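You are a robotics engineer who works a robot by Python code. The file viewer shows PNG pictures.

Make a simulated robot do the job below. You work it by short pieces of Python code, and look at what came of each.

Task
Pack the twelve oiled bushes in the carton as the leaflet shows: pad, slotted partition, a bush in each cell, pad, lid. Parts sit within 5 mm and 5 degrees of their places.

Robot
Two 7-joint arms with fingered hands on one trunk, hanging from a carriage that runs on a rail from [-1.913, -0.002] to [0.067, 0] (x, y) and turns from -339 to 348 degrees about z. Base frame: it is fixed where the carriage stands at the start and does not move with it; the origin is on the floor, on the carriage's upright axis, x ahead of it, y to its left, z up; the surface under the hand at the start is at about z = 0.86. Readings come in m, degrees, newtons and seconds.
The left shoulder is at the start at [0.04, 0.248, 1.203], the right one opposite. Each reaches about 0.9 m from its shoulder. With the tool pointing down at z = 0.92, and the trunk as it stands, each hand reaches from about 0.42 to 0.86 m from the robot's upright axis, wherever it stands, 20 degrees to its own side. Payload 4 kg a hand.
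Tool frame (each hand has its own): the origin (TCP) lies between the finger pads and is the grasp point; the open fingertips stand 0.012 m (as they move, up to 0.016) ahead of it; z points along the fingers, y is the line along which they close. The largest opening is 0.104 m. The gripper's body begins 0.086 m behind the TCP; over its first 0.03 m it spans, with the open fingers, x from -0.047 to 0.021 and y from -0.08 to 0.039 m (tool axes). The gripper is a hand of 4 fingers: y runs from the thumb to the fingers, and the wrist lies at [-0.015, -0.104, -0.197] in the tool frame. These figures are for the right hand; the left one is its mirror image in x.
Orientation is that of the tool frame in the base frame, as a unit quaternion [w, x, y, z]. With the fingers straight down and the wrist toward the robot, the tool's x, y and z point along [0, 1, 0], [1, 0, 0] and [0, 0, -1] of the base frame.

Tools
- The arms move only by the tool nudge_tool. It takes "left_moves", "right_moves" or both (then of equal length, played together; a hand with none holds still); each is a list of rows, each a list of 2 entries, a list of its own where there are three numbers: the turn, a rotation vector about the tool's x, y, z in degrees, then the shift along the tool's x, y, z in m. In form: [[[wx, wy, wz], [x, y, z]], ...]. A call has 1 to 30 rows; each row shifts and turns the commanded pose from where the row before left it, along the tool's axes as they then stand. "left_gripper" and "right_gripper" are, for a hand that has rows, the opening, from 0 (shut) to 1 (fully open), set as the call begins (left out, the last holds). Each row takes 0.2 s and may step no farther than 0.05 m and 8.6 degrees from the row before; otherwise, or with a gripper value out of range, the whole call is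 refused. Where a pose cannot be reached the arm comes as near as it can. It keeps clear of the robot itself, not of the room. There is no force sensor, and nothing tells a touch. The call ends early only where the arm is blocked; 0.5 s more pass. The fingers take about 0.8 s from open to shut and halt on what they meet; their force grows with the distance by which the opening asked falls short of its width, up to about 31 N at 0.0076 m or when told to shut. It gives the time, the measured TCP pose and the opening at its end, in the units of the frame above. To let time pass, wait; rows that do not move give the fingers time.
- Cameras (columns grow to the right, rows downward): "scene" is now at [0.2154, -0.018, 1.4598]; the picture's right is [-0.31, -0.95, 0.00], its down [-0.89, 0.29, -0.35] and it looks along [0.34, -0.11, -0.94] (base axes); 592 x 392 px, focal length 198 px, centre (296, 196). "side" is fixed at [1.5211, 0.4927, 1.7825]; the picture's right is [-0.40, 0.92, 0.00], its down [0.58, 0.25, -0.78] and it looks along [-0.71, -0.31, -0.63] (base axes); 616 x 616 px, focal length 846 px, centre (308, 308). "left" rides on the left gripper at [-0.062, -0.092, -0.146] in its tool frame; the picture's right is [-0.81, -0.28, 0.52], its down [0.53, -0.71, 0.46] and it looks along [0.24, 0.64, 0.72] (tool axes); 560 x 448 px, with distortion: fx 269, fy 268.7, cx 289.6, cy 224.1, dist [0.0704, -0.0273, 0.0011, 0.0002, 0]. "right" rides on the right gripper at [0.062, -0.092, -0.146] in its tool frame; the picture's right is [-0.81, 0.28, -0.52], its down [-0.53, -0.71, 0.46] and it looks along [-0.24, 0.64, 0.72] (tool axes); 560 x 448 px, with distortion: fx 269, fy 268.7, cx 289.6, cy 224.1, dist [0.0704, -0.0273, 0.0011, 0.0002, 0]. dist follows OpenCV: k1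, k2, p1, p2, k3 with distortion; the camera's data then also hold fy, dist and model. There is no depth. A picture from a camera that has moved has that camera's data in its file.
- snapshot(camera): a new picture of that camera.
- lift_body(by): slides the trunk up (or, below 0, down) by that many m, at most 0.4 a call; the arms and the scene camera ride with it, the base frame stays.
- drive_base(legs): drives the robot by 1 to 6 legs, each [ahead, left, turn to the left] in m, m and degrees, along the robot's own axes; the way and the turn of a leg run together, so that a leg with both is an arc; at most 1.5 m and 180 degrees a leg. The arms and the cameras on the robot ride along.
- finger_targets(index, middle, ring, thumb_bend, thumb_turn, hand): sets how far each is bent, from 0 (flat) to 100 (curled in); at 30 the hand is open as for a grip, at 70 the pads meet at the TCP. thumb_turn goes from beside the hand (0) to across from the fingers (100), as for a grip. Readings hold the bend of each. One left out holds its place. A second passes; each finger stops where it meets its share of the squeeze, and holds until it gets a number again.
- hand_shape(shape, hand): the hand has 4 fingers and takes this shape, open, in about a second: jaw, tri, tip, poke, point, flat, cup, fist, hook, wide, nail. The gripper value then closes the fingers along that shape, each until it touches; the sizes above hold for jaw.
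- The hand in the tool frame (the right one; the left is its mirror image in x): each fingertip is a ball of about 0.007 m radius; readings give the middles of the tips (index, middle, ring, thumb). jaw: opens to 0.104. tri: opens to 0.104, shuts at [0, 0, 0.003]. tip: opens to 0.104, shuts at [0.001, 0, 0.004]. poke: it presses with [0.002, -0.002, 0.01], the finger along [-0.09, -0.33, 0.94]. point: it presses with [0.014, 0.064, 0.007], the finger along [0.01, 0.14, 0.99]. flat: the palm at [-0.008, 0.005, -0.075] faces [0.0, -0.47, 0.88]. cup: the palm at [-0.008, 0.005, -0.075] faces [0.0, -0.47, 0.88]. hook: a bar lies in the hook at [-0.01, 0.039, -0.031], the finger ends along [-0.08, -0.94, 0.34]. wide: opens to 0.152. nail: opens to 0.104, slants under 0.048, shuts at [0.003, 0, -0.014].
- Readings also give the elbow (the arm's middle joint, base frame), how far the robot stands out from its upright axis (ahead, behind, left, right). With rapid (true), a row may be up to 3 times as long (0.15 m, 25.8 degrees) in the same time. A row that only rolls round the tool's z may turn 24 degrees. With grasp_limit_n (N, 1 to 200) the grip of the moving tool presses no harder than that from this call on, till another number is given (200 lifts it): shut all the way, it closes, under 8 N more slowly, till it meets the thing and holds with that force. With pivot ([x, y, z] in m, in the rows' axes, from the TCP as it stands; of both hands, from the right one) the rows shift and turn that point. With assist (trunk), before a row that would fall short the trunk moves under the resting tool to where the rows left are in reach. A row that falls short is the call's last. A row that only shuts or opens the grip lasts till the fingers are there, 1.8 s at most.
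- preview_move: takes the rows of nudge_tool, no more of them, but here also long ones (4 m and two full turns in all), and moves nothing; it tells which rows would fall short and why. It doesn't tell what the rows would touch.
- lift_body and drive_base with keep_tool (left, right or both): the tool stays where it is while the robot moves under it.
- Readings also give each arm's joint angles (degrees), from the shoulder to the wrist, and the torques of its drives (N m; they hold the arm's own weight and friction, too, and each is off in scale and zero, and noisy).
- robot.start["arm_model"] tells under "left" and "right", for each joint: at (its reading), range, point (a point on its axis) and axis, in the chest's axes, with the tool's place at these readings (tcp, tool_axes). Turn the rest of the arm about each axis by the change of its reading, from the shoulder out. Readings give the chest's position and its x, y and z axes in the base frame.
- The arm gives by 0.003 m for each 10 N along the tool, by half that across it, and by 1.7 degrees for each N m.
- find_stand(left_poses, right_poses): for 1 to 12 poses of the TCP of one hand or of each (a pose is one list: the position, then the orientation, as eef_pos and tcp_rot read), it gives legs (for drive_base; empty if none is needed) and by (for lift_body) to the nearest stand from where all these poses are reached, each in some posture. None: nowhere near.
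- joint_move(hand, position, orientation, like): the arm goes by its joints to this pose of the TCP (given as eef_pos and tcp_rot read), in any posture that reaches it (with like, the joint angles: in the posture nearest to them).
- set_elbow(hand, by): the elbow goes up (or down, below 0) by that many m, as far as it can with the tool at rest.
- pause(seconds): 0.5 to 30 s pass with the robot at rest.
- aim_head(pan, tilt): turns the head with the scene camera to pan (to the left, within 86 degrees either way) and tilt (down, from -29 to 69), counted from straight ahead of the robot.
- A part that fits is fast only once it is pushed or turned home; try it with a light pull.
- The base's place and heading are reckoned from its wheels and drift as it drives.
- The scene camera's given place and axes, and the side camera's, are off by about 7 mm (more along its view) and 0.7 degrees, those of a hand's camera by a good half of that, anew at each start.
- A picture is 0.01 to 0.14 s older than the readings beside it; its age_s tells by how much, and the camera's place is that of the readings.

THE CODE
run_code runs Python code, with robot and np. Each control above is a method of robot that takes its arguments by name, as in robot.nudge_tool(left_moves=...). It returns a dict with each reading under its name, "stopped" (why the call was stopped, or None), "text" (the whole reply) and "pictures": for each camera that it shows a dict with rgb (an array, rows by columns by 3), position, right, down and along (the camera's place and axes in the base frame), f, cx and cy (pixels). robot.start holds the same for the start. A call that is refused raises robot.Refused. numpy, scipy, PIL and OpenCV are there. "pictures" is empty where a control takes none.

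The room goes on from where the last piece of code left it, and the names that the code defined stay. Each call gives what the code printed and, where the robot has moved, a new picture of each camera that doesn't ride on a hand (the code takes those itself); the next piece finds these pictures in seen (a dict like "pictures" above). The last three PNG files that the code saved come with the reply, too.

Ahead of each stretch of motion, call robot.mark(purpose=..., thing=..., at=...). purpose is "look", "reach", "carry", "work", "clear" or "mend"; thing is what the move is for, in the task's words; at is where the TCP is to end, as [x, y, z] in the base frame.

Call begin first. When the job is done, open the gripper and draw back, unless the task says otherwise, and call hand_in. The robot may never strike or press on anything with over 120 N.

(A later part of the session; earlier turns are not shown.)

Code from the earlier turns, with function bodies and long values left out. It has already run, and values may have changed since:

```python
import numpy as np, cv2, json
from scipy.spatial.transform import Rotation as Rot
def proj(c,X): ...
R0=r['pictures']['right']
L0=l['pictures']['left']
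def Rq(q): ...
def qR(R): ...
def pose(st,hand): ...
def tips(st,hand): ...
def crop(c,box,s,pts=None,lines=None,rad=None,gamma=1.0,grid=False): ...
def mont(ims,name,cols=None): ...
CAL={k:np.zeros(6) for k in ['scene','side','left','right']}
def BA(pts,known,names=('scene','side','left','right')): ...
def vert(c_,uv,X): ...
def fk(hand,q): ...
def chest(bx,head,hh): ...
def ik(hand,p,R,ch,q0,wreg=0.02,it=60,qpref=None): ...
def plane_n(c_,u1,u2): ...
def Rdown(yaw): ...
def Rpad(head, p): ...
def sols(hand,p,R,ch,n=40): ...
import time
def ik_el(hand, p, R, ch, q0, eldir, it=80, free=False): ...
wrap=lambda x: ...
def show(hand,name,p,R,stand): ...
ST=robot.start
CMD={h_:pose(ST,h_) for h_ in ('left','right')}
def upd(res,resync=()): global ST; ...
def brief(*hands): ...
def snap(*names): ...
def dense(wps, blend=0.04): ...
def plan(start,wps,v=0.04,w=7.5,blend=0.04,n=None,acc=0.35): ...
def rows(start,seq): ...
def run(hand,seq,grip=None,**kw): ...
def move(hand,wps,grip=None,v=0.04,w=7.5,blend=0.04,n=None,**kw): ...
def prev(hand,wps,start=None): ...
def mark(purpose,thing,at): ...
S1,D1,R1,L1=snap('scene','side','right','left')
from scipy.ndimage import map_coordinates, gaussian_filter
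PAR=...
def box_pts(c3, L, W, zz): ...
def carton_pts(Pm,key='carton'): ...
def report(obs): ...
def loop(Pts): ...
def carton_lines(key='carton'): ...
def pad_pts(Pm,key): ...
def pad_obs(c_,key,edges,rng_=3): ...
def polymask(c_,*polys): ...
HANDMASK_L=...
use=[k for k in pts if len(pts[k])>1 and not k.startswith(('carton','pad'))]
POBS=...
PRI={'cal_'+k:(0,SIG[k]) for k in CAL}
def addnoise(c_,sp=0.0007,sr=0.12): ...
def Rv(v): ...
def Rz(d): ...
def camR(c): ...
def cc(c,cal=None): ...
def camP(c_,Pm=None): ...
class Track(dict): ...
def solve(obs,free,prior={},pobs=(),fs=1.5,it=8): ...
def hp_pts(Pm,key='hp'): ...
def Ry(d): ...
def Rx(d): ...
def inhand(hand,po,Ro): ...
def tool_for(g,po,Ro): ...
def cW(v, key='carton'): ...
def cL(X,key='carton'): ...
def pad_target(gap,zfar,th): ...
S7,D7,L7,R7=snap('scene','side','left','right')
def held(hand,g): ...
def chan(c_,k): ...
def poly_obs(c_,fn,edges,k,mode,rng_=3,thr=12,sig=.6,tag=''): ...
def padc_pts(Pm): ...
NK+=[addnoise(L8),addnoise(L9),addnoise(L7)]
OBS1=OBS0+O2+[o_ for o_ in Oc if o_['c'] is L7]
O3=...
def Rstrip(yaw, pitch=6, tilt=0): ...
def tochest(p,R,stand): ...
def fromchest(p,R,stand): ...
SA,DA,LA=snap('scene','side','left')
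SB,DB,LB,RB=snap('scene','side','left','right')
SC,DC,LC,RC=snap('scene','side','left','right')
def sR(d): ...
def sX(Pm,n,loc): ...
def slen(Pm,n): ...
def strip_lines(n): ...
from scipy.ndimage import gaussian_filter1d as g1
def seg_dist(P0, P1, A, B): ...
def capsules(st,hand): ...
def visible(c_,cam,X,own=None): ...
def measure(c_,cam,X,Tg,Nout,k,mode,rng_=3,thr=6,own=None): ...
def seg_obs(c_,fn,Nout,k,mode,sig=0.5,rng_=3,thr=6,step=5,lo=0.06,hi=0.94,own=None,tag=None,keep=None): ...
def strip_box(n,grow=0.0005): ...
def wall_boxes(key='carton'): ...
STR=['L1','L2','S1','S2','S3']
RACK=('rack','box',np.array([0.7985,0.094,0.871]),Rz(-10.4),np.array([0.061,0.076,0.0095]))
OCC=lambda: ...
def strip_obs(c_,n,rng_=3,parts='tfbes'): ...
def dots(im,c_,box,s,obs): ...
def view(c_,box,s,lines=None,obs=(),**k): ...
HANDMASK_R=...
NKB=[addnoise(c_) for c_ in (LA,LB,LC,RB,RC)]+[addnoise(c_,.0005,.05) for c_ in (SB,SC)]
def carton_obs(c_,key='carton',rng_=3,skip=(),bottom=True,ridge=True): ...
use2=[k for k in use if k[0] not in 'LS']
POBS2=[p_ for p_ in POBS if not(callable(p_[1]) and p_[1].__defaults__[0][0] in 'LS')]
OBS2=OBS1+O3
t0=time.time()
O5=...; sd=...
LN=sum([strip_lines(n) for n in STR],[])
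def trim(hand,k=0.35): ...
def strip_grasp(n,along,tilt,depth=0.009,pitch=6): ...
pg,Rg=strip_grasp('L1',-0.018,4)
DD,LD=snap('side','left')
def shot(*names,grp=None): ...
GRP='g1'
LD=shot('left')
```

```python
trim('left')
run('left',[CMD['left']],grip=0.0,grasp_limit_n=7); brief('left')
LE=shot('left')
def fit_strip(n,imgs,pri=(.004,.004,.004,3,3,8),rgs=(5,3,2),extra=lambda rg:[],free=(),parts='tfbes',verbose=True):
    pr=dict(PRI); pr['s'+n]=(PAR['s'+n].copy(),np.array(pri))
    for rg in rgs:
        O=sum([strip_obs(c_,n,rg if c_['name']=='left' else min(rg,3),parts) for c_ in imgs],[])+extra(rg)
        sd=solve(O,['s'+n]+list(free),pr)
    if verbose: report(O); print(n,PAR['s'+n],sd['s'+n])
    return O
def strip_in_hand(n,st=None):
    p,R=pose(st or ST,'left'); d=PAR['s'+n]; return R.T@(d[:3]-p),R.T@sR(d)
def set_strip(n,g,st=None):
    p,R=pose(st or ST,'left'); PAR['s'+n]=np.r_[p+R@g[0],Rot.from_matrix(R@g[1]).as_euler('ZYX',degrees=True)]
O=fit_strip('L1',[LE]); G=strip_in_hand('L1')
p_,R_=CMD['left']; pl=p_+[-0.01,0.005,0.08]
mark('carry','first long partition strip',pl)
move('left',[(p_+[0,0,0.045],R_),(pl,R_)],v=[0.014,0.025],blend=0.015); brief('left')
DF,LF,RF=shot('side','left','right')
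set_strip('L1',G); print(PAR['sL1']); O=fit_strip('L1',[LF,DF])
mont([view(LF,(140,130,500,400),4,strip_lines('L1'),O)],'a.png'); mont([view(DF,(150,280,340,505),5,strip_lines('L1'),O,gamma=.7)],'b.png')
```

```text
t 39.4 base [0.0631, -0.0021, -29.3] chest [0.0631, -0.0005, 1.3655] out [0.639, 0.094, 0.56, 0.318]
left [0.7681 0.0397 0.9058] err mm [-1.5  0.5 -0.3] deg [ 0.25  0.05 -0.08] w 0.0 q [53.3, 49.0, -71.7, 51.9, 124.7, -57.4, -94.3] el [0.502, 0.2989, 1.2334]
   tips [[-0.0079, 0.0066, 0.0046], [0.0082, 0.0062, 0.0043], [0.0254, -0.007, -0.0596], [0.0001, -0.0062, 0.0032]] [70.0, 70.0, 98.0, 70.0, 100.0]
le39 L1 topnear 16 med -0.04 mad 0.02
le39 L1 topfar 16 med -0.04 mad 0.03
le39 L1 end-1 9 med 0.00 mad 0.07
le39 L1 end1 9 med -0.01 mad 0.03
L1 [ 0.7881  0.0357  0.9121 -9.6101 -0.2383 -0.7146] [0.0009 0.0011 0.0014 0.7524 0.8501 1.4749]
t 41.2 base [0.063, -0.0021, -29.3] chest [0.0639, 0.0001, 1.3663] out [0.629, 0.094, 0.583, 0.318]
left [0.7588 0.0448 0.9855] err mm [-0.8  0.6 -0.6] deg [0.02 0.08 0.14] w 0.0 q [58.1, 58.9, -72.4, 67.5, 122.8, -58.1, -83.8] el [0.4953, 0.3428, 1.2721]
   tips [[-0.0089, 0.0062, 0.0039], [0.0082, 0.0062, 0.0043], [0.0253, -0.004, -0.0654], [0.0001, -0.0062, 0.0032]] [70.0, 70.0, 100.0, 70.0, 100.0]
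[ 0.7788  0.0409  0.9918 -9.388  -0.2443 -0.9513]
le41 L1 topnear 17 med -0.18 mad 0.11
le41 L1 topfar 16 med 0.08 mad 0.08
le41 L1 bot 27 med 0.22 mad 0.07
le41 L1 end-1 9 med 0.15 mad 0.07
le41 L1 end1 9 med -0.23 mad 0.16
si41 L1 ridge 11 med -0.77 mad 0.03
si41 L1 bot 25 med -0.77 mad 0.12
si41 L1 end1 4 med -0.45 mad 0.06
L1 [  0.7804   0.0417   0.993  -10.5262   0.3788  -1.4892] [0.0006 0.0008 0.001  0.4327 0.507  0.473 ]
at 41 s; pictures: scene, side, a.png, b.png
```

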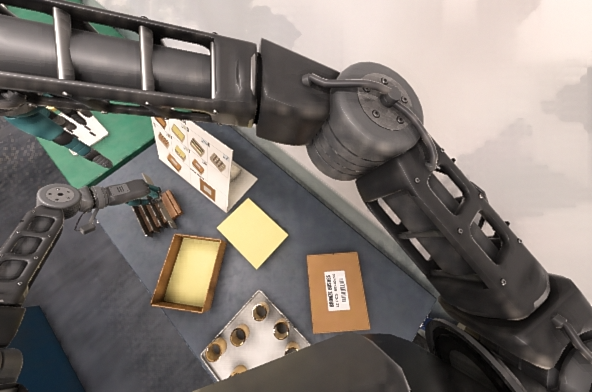

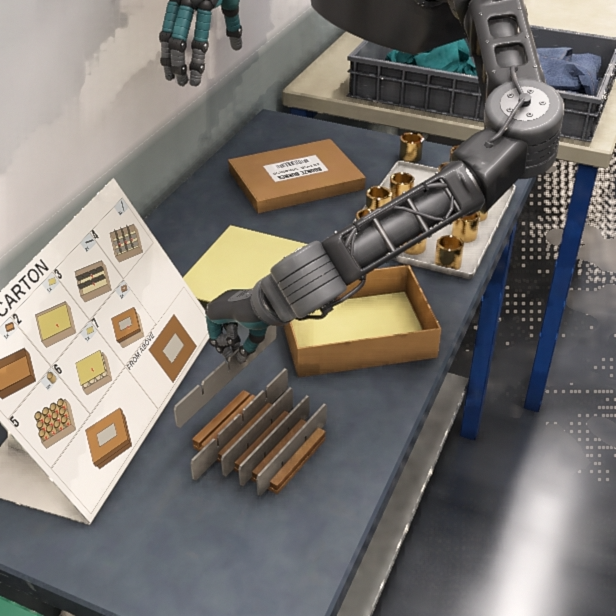

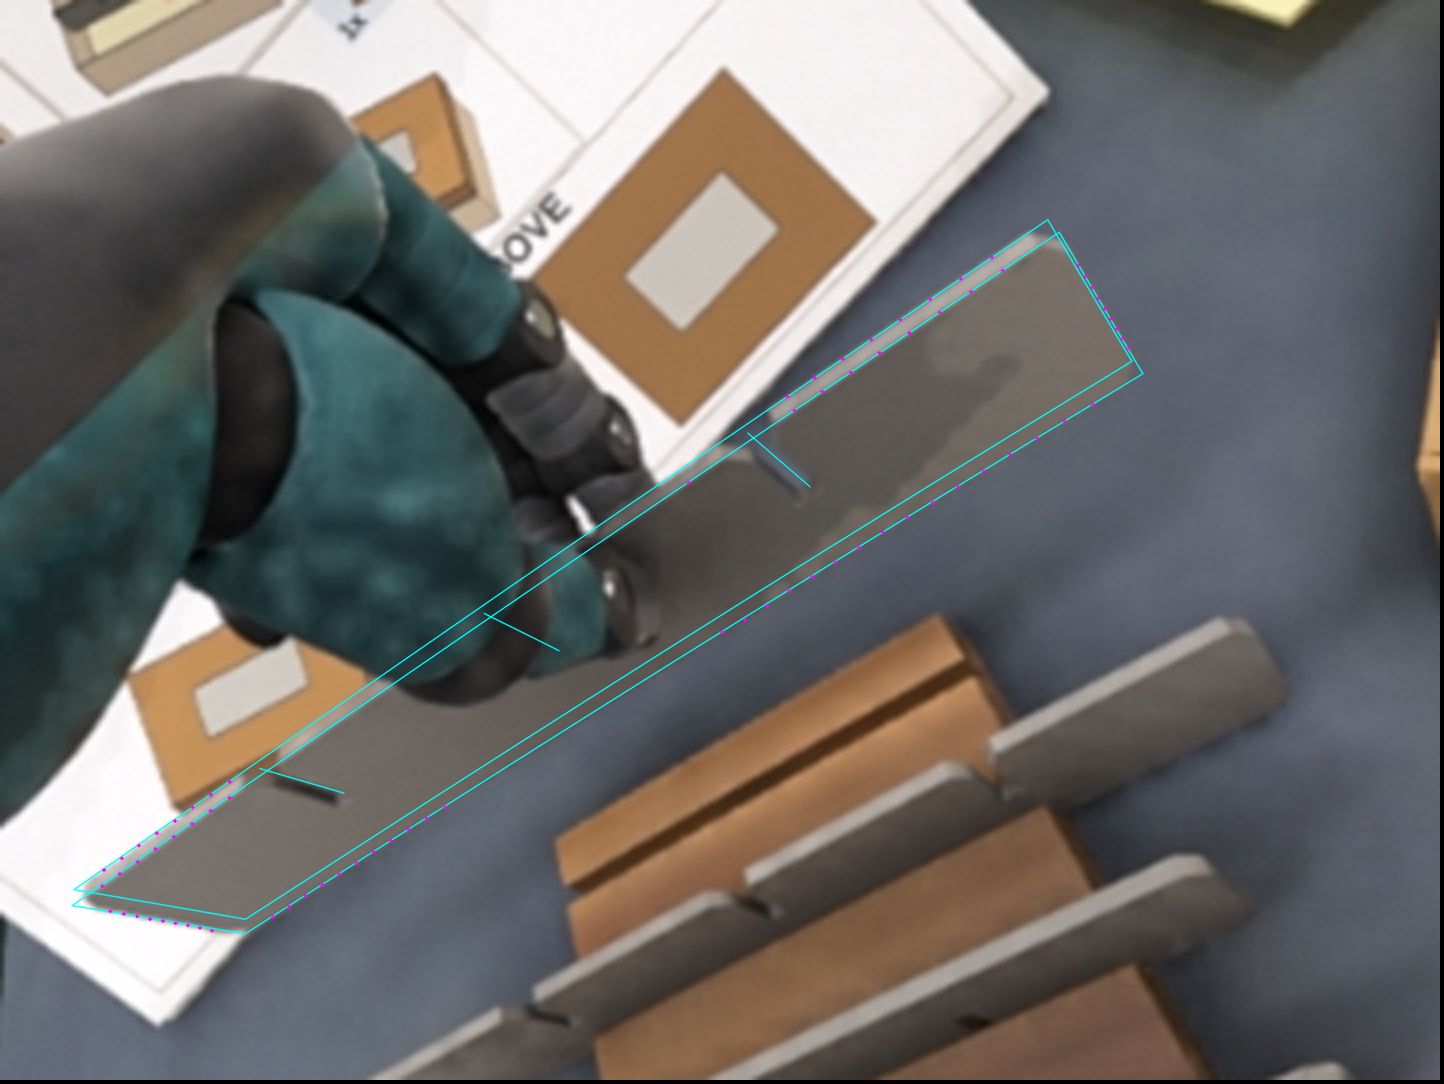

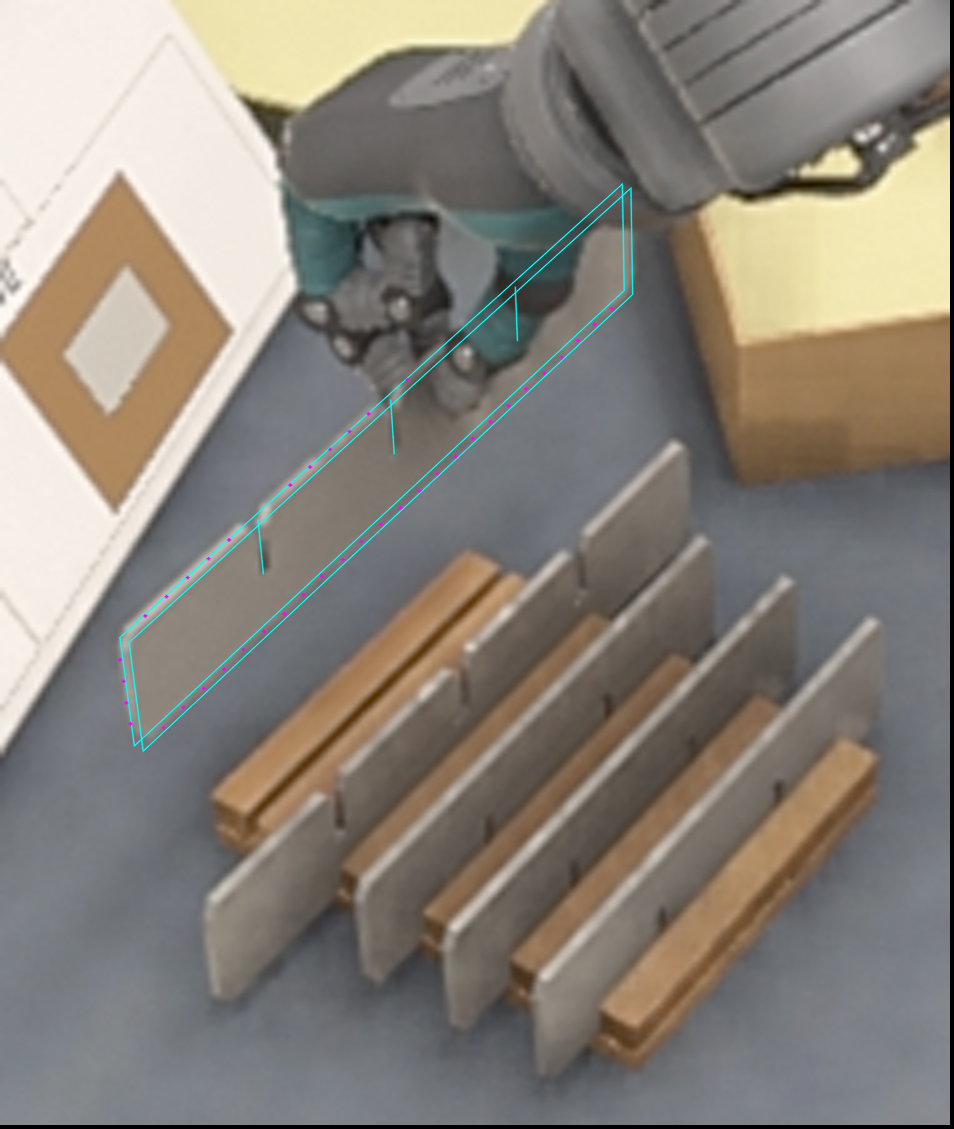

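```python
def nk(c_): return 'd_%d'%id(c_)
def fit_all(n,imgs,pri=(.002,.002,.002,.7,.7,3),rgs=(4,2,2),carton=True,others=(),verbose=False,cpri=(.001,.001,.3),parts='tfbes'):
    pr=dict(PRI); free=[nk(c_) for c_ in imgs if nk(c_) in PAR]
    if n: pr['s'+n]=(PAR['s'+n].copy(),np.array(pri)); free.append('s'+n)
    if carton: pr['carton']=(PAR['carton'].copy(),np.array(cpri)); free.append('carton')
    for m in others: pr['s'+m]=(PAR['s'+m].copy(),np.array((.002,.002,.0005,1,.15,1))); free.append('s'+m)
    for rg in rgs:
        O=[]
        for c_ in imgs:
            r_=rg if c_['name']=='left' else min(rg,2)
            if c_['name']!='scene':
                for m in ([n] if n else [])+list(others): O+=strip_obs(c_,m,r_,parts)
            if carton: O+=carton_obs(c_,rng_=r_)
        sd=solve(O,free,pr)
    if verbose: report(O)
    print('carton',PAR['carton'],[np.round(PAR[nk(c_)]*1000,1) for c_ in imgs if c_['name']=='left'])
    for m in ([n] if n else [])+list(others):
        d=PAR['s'+m]; print(m,'in carton mm',np.round(cL(d[:3])*1000,1),'yaw %.2f pitch %.2f roll %.2f'%(wrap(d[3]-PAR['carton'][2]),d[4],d[5]),'sd',np.round(sd['s'+m]*[1e3,1e3,1e3,1,1,1],2))
    return O
def true_pose(c_):
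    # hand pose in the world that goes with the fitted left camera
    p,R=pose(c_['st'],c_['name']); c0=cc(c_); c1=camP(c_); Q=camR(c1).T@camR(c0)
    return c1['position']+Q@(p-c0['position']),Q@R
def sync(c_):
    CMD[c_['name']]=true_pose(c_)
def grip_of(n): return inhand('left',PAR['s'+n][:3],sR(PAR['s'+n]))
def put_strip(n,g):
    p,R=CMD['left']; PAR['s'+n]=np.r_[p+R@g[0],Rot.from_matrix(R@g[1]).as_euler('ZYX',degrees=True)]
def strip_target(g,xc,yc,ztop,yaw=0,roll=0): return tool_for(g,cW([xc,yc,ztop]),Rz(PAR['carton'][2]+yaw)@Rx(roll))
O=fit_all('L1',[LF,DF,RF],carton=False,verbose=True); sync(LF); G=grip_of('L1'); print(G[0],Rot.from_matrix(G[1]).as_euler('ZYX',degrees=True))
hov=strip_target(G,0,0.0285,0.977); fin=strip_target(G,0,0.0285,0.910)
print(hov[0],prev('left',[hov,fin]))
mark('carry','first long partition strip',fin[0])
move('left',[hov],v=0.035,w=6); brief('left')
DG,LG,RG,SG=shot('side','left','right','scene')
put_strip('L1',G); O=fit_all('L1',[LG,DG,RG,SG],verbose=True)
mont([view(LG,(110,60,560,448),3,strip_lines('L1'),O)],'a.png'); mont([view(DG,(260,200,460,390),5,strip_lines('L1'),O,gamma=.7)],'b.png')
```

```text
le41 L1 topnear 16 med -0.04 mad 0.02
le41 L1 topfar 16 med 0.00 mad 0.04
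le41 L1 bot 27 med 0.02 mad 0.10
le41 L1 end-1 9 med 0.02 mad 0.08
le41 L1 end1 9 med -0.02 mad 0.15
si41 L1 ridge 11 med -0.08 mad 0.01
si41 L1 bot 25 med -0.16 mad 0.11
si41 L1 end1 4 med -0.08 mad 0.04
ri41 L1 ridge 8 med 0.01 mad 0.07
carton [  0.5128   0.1307 -54.3907] [array([-0.1, -0.6,  0.5, -1.3, -0.4, -0.6])]
L1 in carton mm [228.6 165.4 993.7] yaw 43.82 pitch 0.43 roll -1.47 sd [0.55 0.45 0.62 0.18 0.24 0.38]
[ 0.0225 -0.0004 -0.0061] [  -0.1515   -4.3503 -175.5589]
[0.5224 0.1646 0.9693] every row is in reach
left fingertips at the last pose, as now bent (base frame): [[0.513, 0.169, 0.896], [0.522, 0.155, 0.898], [0.542, 0.155, 0.968], [0.529, 0.169, 0.897]]
t 43.8 base [0.063, -0.0021, -29.3] chest [0.0642, 0.0006, 1.3643] out [0.592, 0.094, 0.634, 0.318]
left [0.5241 0.166  0.9685] err mm [ 1.7  1.4 -0.8] deg [-0.23 -0.14 -0.24] w 0.0 q [43.4, 86.6, -74.9, 106.9, 123.6, -66.7, -115.1] el [0.4117, 0.4591, 1.3318]
   tips [[-0.0089, 0.0062, 0.0039], [0.0082, 0.0062, 0.0043], [0.0253, -0.004, -0.0654], [0.0001, -0.0062, 0.0032]] [70.0, 70.0, 100.0, 70.0, 100.0]
le44 L1 topnear 17 med 0.02 mad 0.02
le44 L1 topfar 14 med -0.01 mad 0.10
le44 L1 bot 27 med -0.08 mad 0.07
le44 L1 end-1 8 med -0.13 mad 0.19
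le44 L1 end1 9 med -0.15 mad 0.20
le44 carton bot0 40 med 0.41 mad 0.11
le44 carton ridge0 36 med -1.09 mad 0.21
le44 carton top1 32 med 0.12 mad 0.04
le44 carton ridge1 29 med 0.32 mad 0.46
le44 carton top2 15 med -0.18 mad 0.05
le44 carton ridge2 15 med -0.12 mad 0.03
le44 carton top3 12 med -0.04 mad 0.18
le44 carton ridge3 12 med 0.10 mad 0.05
si44 L1 ridge 15 med 0.18 mad 0.06
si44 L1 bot 25 med -0.13 mad 0.08
si44 L1 end-1 4 med -0.03 mad 0.01
si44 L1 end1 4 med -0.21 mad 0.41
si44 carton bot0 28 med -0.02 mad 0.06
si44 carton ridge0 28 med 1.22 mad 0.32
si44 carton top1 6 med -0.05 mad 0.09
si44 carton ridge1 6 med 0.15 mad 0.06
si44 carton top2 15 med -0.18 mad 0.05
si44 carton ridge2 15 med 0.19 mad 0.03
si44 carton bot3 14 med 0.11 mad 0.10
si44 carton ridge3 12 med 0.31 mad 0.29
ri44 L1 ridge 13 med -0.02 mad 0.12
ri44 carton top0 21 med -0.11 mad 0.07
ri44 carton ridge0 21 med -0.00 mad 0.06
ri44 carton top3 24 med -0.12 mad 0.10
ri44 carton ridge3 23 med 0.22 mad 0.08
sc44 carton top0 8 med 0.02 mad 0.08
sc44 carton ridge0 8 med 0.30 mad 0.10
sc44 carton top1 8 med -0.32 mad 0.04
sc44 carton ridge1 8 med 0.03 mad 0.05
sc44 carton bot2 14 med -0.06 mad 0.02
sc44 carton ridge2 15 med 0.60 mad 0.07
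sc44 carton top3 9 med -0.27 mad 0.06
sc44 carton ridge3 8 med -0.06 mad 0.09
carton [  0.5128   0.1308 -54.4933] [array([-1.5, -0.4, -0.4,  1. , -0. , -0.6])]
L1 in carton mm [ -1.6  28.8 975.6] yaw -0.06 pitch -0.21 roll 0.22 sd [0.48 0.26 0.44 0.23 0.27 0.37]
at 44 s; pictures: scene, side, a.png, b.png
```

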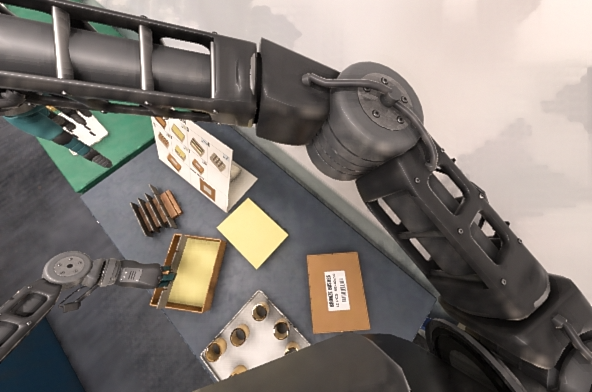

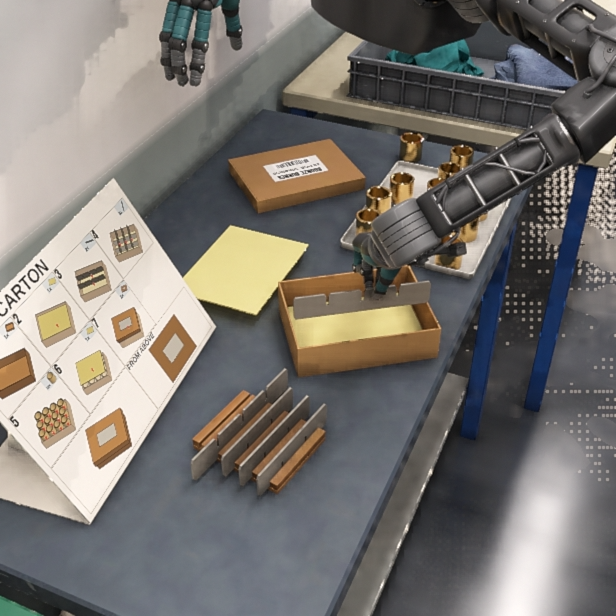

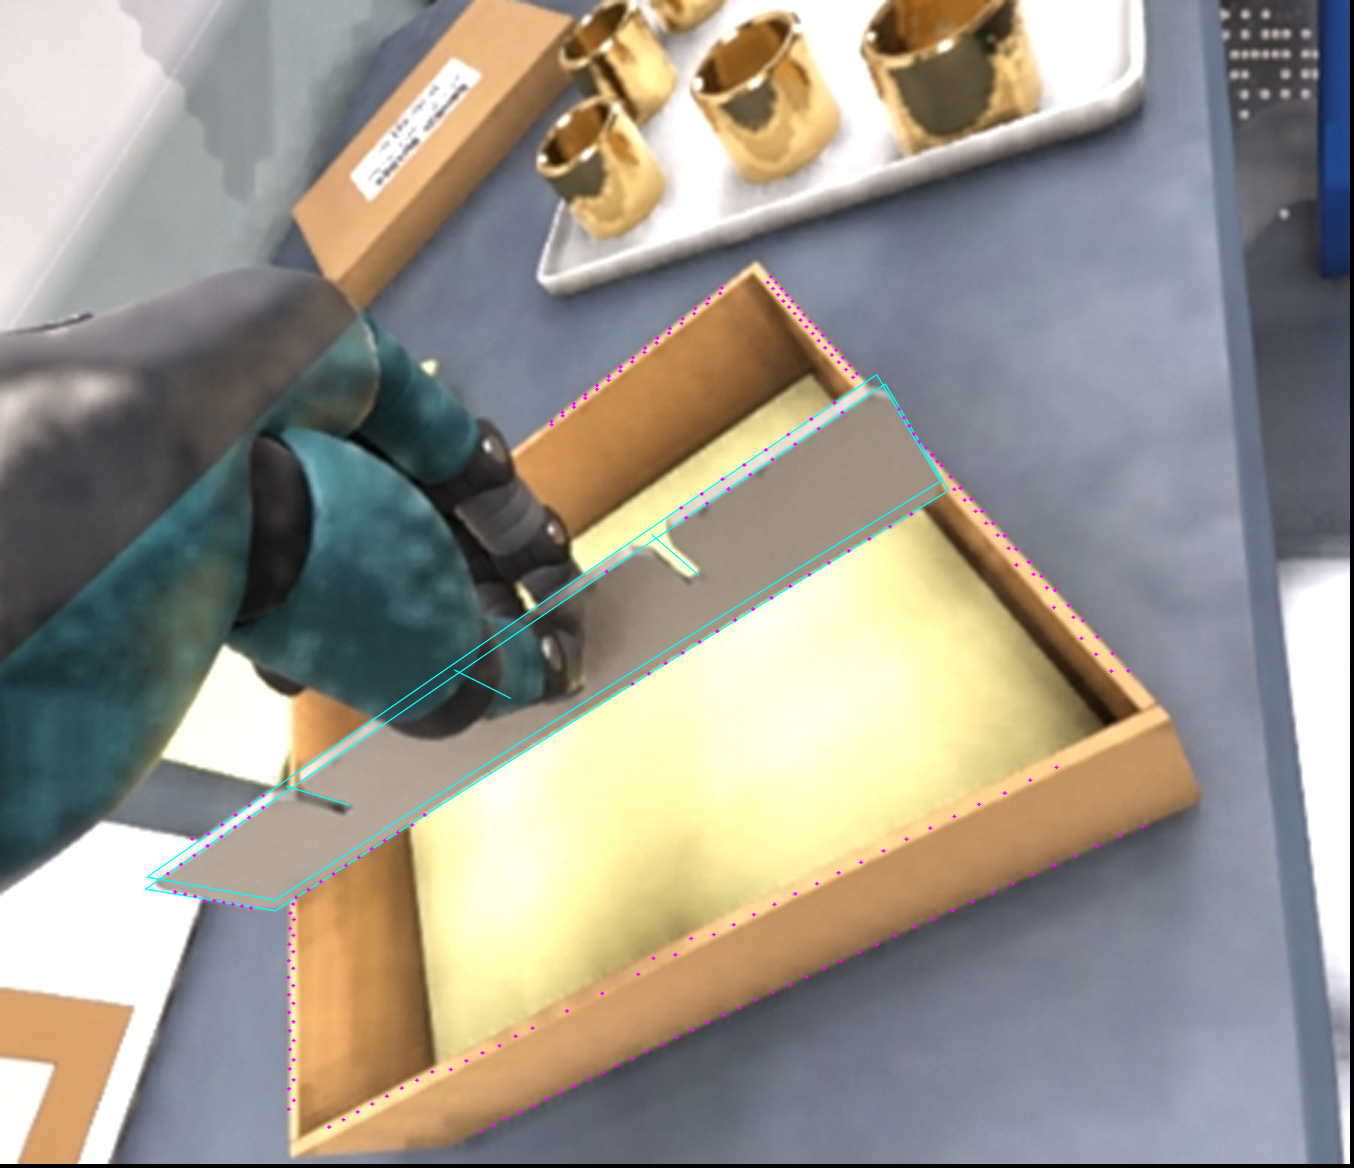

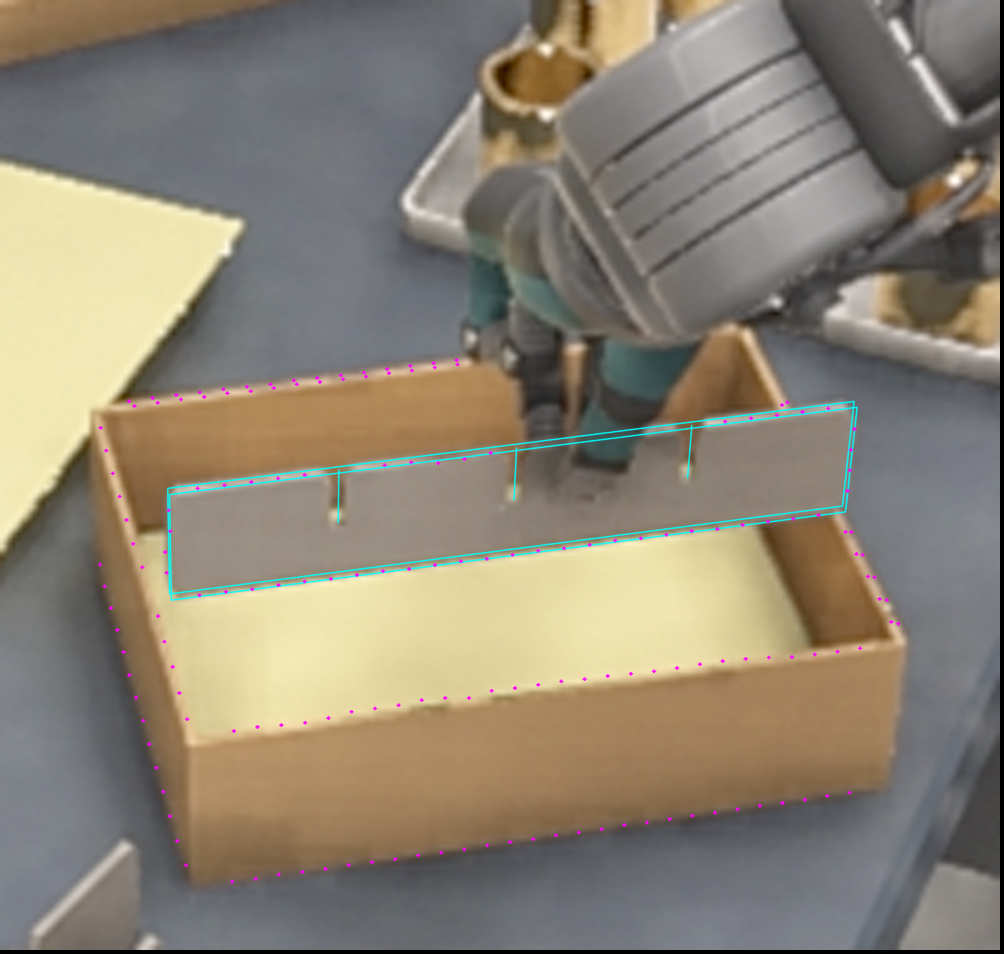

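```python
def carton_obs(c_,key='carton',rng_=3,skip=(),bottom=True,ridge=True):
    cam=camP(c_,PAR); top,bot,mid,inn=carton_pts(PAR,key); out=[]
    for i in range(4):
        j=(i+1)%4; nrm=np.cross(top[j]-top[i],[0,0,1]); nrm/=np.linalg.norm(nrm); vis=(cam['position']-top[i])@nrm
        if i in skip: continue
        kw=dict(rng_=rng_,own='w%d'%i); fn=lambda w,i=i,j=j:(lambda Pm:carton_pts(Pm,key)[w][[i,j]])
        wpx=np.linalg.norm(np.diff(proj(cam,[(top[i]+top[j])/2,(top[i]+top[j])/2-nrm*0.003]),axis=0))
        if vis<0:
            out+=seg_obs(c_,fn(0),nrm,'rb',1,tag='carton top%d'%i,**kw)
            if vis<-0.02:
                if wpx<3.5: out+=seg_obs(c_,fn(2),nrm,'g',2,sig=.7,thr=3,tag='carton ridge%d'%i,**kw)
                else: out+=seg_obs(c_,fn(3),-nrm,'g',1,sig=.7,thr=5,tag='carton inner%d'%i,**kw)
        else:
            if bottom: out+=seg_obs(c_,fn(1),nrm,'rb',1,sig=1.0,tag='carton bot%d'%i,**kw)
            if wpx>=3.5:
                kw['rng_']=min(rng_,2)
                out+=seg_obs(c_,fn(0),nrm,'g',1,sig=.8,thr=4,tag='carton ntop%d'%i,**kw)+seg_obs(c_,fn(3),-nrm,'col',0,sig=.8,thr=6,tag='carton ninner%d'%i,**kw)
    return out
O=fit_all('L1',[LG,DG,RG,SG],rgs=(2,2),verbose=False); sync(LG); G=grip_of('L1')
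w1=strip_target(G,0,0.0285,0.969); w2=strip_target(G,0,0.0285,0.914)
move('left',[w1,w2],v=[0.005,0.012],blend=0.003); brief('left')
DH,LH,RH,SH=shot('side','left','right','scene')
put_strip('L1',G); O=fit_all('L1',[LH,DH,RH,SH],verbose=True)
mont([view(LH,(110,60,560,448),3,strip_lines('L1'),O)],'a.png'); mont([view(DH,(260,230,460,390),5,None,O,gamma=.7)],'b.png')
```

```text
carton [  0.513    0.1308 -54.431 ] [array([-1. , -0.2, -0.4,  0.7,  0.5, -0.9])]
L1 in carton mm [ -1.6  29.  975.6] yaw -0.15 pitch -0.21 roll 0.19 sd [0.5  0.27 0.44 0.23 0.27 0.37]
t 45.6 base [0.0631, -0.0021, -29.3] chest [0.0645, 0.0011, 1.3661] out [0.592, 0.094, 0.626, 0.318]
left [0.525  0.164  0.9063] err mm [ 1.9 -0.3 -0.2] deg [-0.08 -0.19 -0.12] w 0.0 q [42.2, 79.9, -80.4, 99.1, 122.8, -62.4, -120.0] el [0.4285, 0.4407, 1.3067]
   tips [[-0.0073, 0.0072, 0.0036], [0.0091, 0.0056, 0.0045], [0.0253, -0.004, -0.0654], [0.0001, -0.0062, 0.0032]] [70.0, 70.0, 100.0, 70.0, 100.0]
le46 L1 topnear 17 med -0.05 mad 0.15
le46 L1 topfar 11 med -0.18 mad 0.06
le46 L1 bot 28 med 0.06 mad 0.14
le46 L1 end1 9 med 0.14 mad 0.45
le46 carton bot0 40 med 0.14 mad 0.06
le46 carton ntop0 39 med 0.13 mad 0.11
le46 carton ninner0 33 med 0.17 mad 0.30
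le46 carton top1 40 med 0.02 mad 0.11
le46 carton inner1 40 med -0.12 mad 0.11
le46 carton top2 15 med 0.57 mad 0.12
le46 carton ridge2 15 med -1.26 mad 0.06
le46 carton top3 20 med 0.14 mad 0.14
si46 L1 ridge 11 med -0.39 mad 0.26
si46 L1 bot 5 med 0.17 mad 0.14
si46 carton bot0 28 med -0.14 mad 0.07
si46 carton top1 5 med -0.13 mad 0.03
si46 carton ridge1 5 med 0.13 mad 0.04
si46 carton top2 13 med -0.01 mad 0.11
si46 carton ridge2 13 med 0.29 mad 0.05
si46 carton bot3 14 med 0.11 mad 0.06
ri46 L1 ridge 14 med 0.08 mad 0.15
ri46 carton top0 19 med -0.07 mad 0.06
ri46 carton ridge0 19 med 0.07 mad 0.05
ri46 carton top3 24 med -0.03 mad 0.08
ri46 carton ridge3 23 med 0.17 mad 0.05
sc46 carton top0 9 med 0.04 mad 0.13
sc46 carton ridge0 8 med 0.20 mad 0.06
sc46 carton top1 10 med -0.41 mad 0.12
sc46 carton ridge1 10 med 0.01 mad 0.04
sc46 carton bot2 13 med 0.09 mad 0.04
sc46 carton top3 9 med -0.37 mad 0.08
sc46 carton ridge3 9 med -0.00 mad 0.14
carton [  0.5126   0.1306 -54.4318] [array([-0.3,  0.3,  1.7, -2.6, -1.8, -0.7])]
L1 in carton mm [ -3.4  29.2 914.7] yaw 1.24 pitch 0.70 roll -0.48 sd [0.72 0.83 0.5  0.29 0.33 0.38]
at 46 s; pictures: scene, side, a.png, b.png
```

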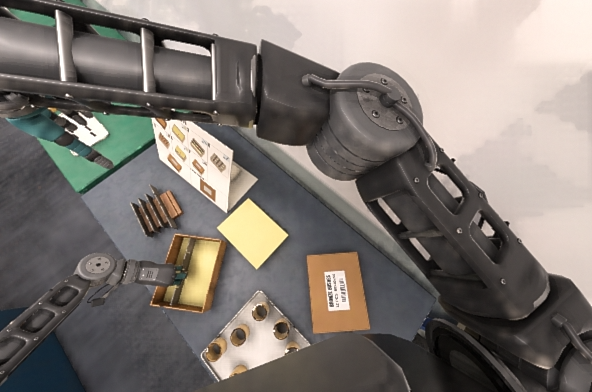

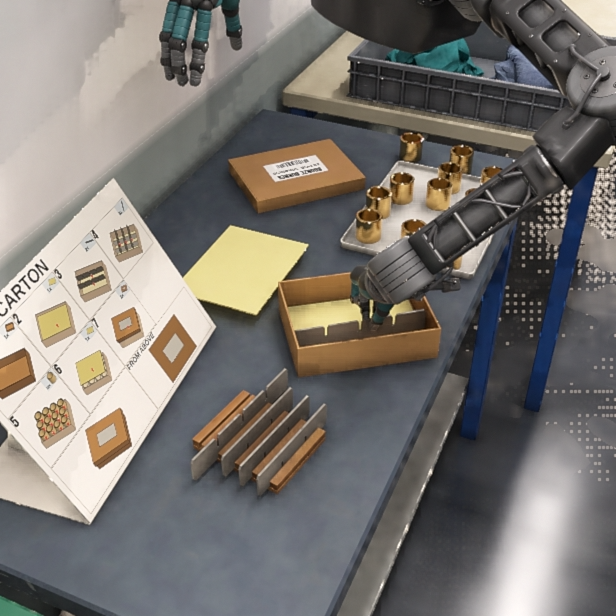

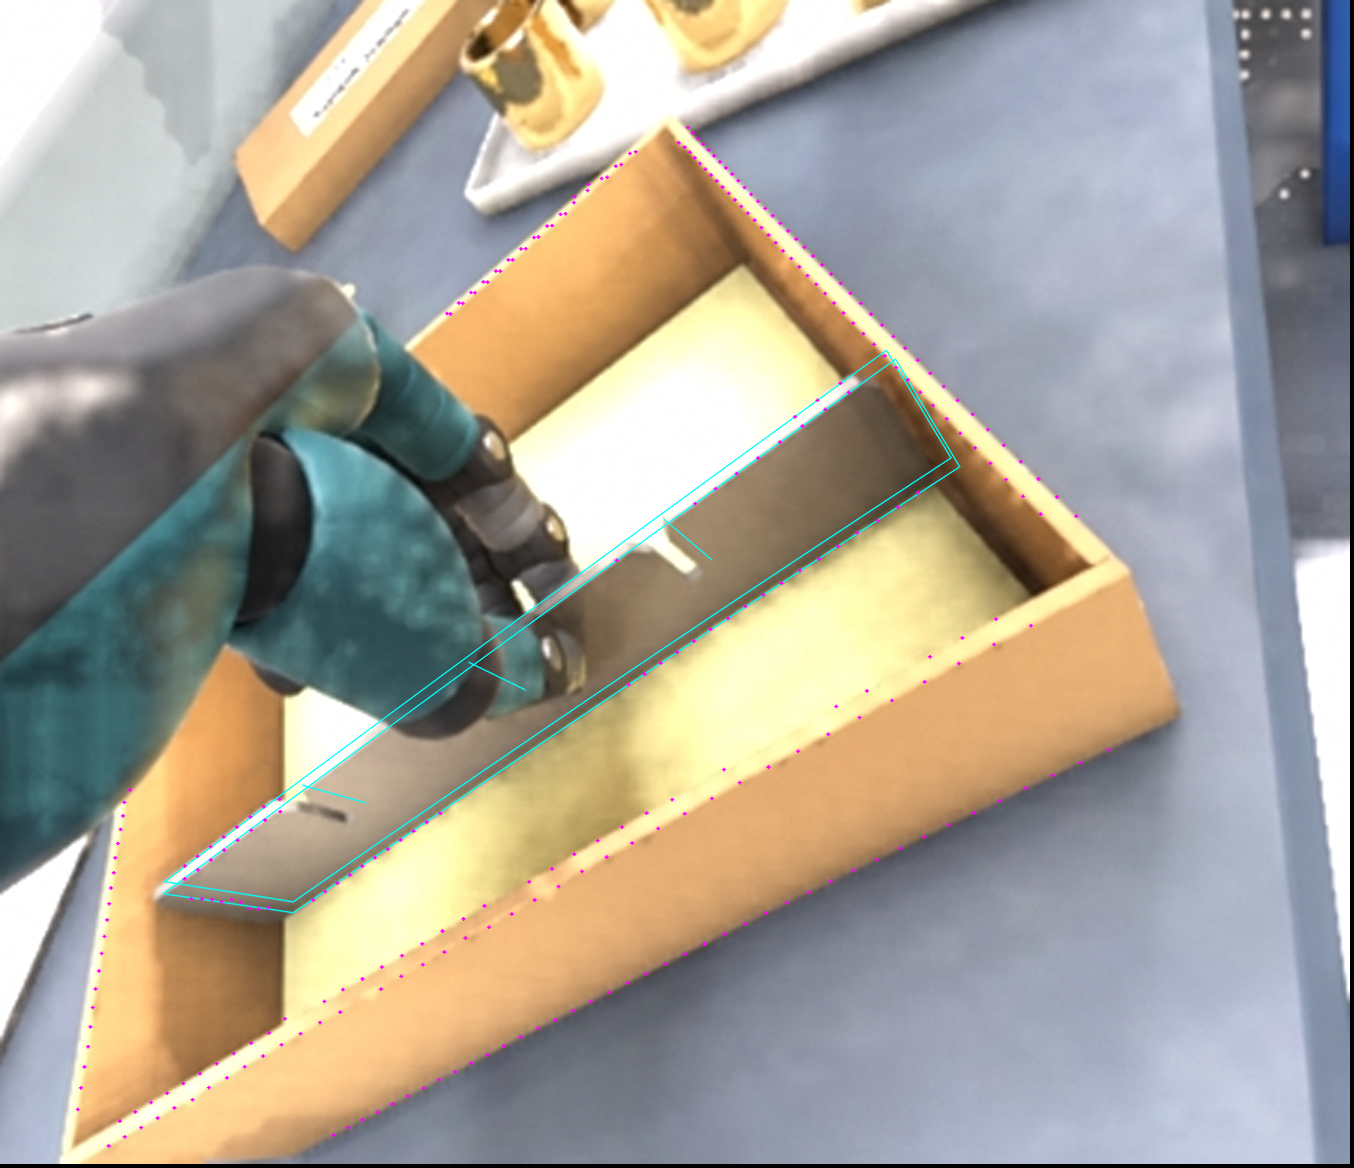

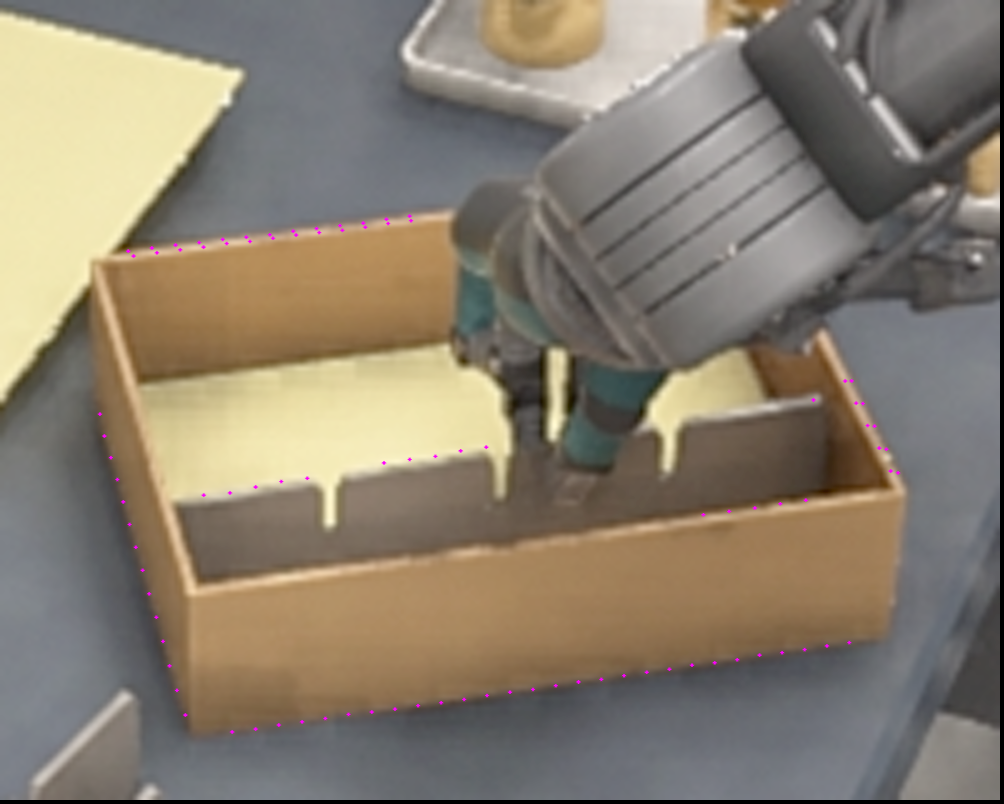

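```python
def strip_obs(c_,n,rng_=3,parts='tfbes'):
    cam=camP(c_); d=PAR['s'+n]; R=sR(d); cl=(cam['position']-d[:3])@R; sy=np.sign(cl[1]); L=slen(PAR,n)/2; Hh,t,pt=PAR['sdim'][2:]
    incar=np.abs(cL(d[:3])[:2]).max()<0.1
    tpx=np.linalg.norm(np.diff(proj(cam,sX(PAR,n,[[0,-t/2,0],[0,t/2,0]])),axis=0)); hpx=Hh*abs(cl[1])/np.linalg.norm(cl)**2*cam['f']
    slots=np.array((-1,0,1) if n[0]=='L' else (-.5,.5)); ch=0.007
    away=lambda u:np.abs((2*u[:,None]-1)*(L-ch)-slots*pt).min(1)>0.008
    def ln(y,zz): return lambda Pm:sX(Pm,n,[[-slen(Pm,n)/2+ch,y*Pm['sdim'][3]/2,-zz*Pm['sdim'][2]],[slen(Pm,n)/2-ch,y*Pm['sdim'][3]/2,-zz*Pm['sdim'][2]]])
    out=[]; kt=away if (n[0]=='L' or 'x' in parts) else None; kb=away if n[0]=='S' else None; kw=dict(own=n,lo=.01,hi=.99)
    if 't' in parts:
        if tpx<3.2:
            if not incar or 'x' in parts: out+=seg_obs(c_,ln(0,0),None,'b',2,rng_=rng_,thr=3,tag=n+' ridge',keep=kt,**kw)
            else: out+=seg_obs(c_,ln(-sy,0),-R[:,1]*sy,'rb',-1,rng_=rng_,thr=5,tag=n+' topfar',keep=kt,sig=.7,**kw)
        else:
            out+=seg_obs(c_,ln(sy,0),R[:,1]*sy,'g',1,rng_=rng_,tag=n+' topnear',keep=kt,**kw)
            if 'f' in parts: out+=seg_obs(c_,ln(-sy,0),-R[:,1]*sy,'rb' if incar else 'col',-1 if incar else 0,rng_=min(rng_,2),tag=n+' topfar',keep=kt,sig=.8,**kw)
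    if 'b' in parts and hpx>6: out+=seg_obs(c_,ln(sy,1),None,'col',0,rng_=rng_,thr=4,tag=n+' bot',keep=kb,sig=.7,**kw)
    if 'e' in parts and hpx>8 and not(incar and d[2]<0.96):
        for sx in (-1,1):
            y=-sy if cl[0]*sx>L else sy
            out+=seg_obs(c_,lambda Pm,sx=sx,y=y:sX(Pm,n,[[sx*slen(Pm,n)/2,y*Pm['sdim'][3]/2,-0.007],[sx*slen(Pm,n)/2,y*Pm['sdim'][3]/2,0.007-Pm['sdim'][2]]]),None,'col',0,rng_=rng_,thr=4,step=3,own=n,tag=n+' end%d'%sx,sig=.7)
    if 's' in parts and hpx>8 and incar:
        z0,z1=(-0.006,-0.016) if n[0]=='L' else (0.006-Hh,0.016-Hh)
        for k in slots:
            if abs(cl[0]-k*pt)<0.65*abs(cl[1]):
                out+=seg_obs(c_,lambda Pm,k=k:sX(Pm,n,[[k*Pm['sdim'][4],0,z0],[k*Pm['sdim'][4],0,z1]]),None,'gr',2,rng_=max(rng_,3),thr=5,step=2,own=n,tag=n+' slot%g'%k,sig=.7)
    return out
PAR[nk(LH)][:]=0; put_strip('L1',G); PAR['sL1'][3]+=0.7; PAR['sL1'][4]+=0.5
O=fit_all('L1',[LH,DH,RH,SH],pri=(.002,.002,.002,1.5,1.5,3),rgs=(4,3,2),verbose=False); report([o_ for o_ in O if o_['tag'][0]=='L'])
mont([view(LH,(140,150,460,380),4,strip_lines('L1'),O)],'a.png'); mont([view(DH,(260,260,460,390),6,strip_lines('L1'),O,gamma=.7),view(RH,(0,300,140,448),5,strip_lines('L1'),O,gamma=.7)],'b.png',1)
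```

```text
carton [  0.5128   0.131  -54.4091] [array([-0.2,  0.7,  1.7, -2.1, -1.8, -0.2])]
L1 in carton mm [  2.1  29.9 915. ] yaw 1.14 pitch 0.96 roll -0.67 sd [0.43 0.36 0.49 0.35 0.42 0.4 ]
le46 L1 topnear 16 med 0.03 mad 0.07
le46 L1 topfar 10 med -0.33 mad 0.05
le46 L1 bot 28 med -0.02 mad 0.10
le46 L1 slot-1 4 med -0.25 mad 0.03
si46 L1 topfar 10 med 0.42 mad 0.08
si46 L1 bot 5 med 0.06 mad 0.13
si46 L1 slot-1 3 med 0.14 mad 0.04
si46 L1 slot0 3 med 0.22 mad 0.04
si46 L1 slot1 3 med 0.30 mad 0.00
ri46 L1 topfar 15 med -0.06 mad 0.17
at 46 s; pictures: a.png, b.png
```

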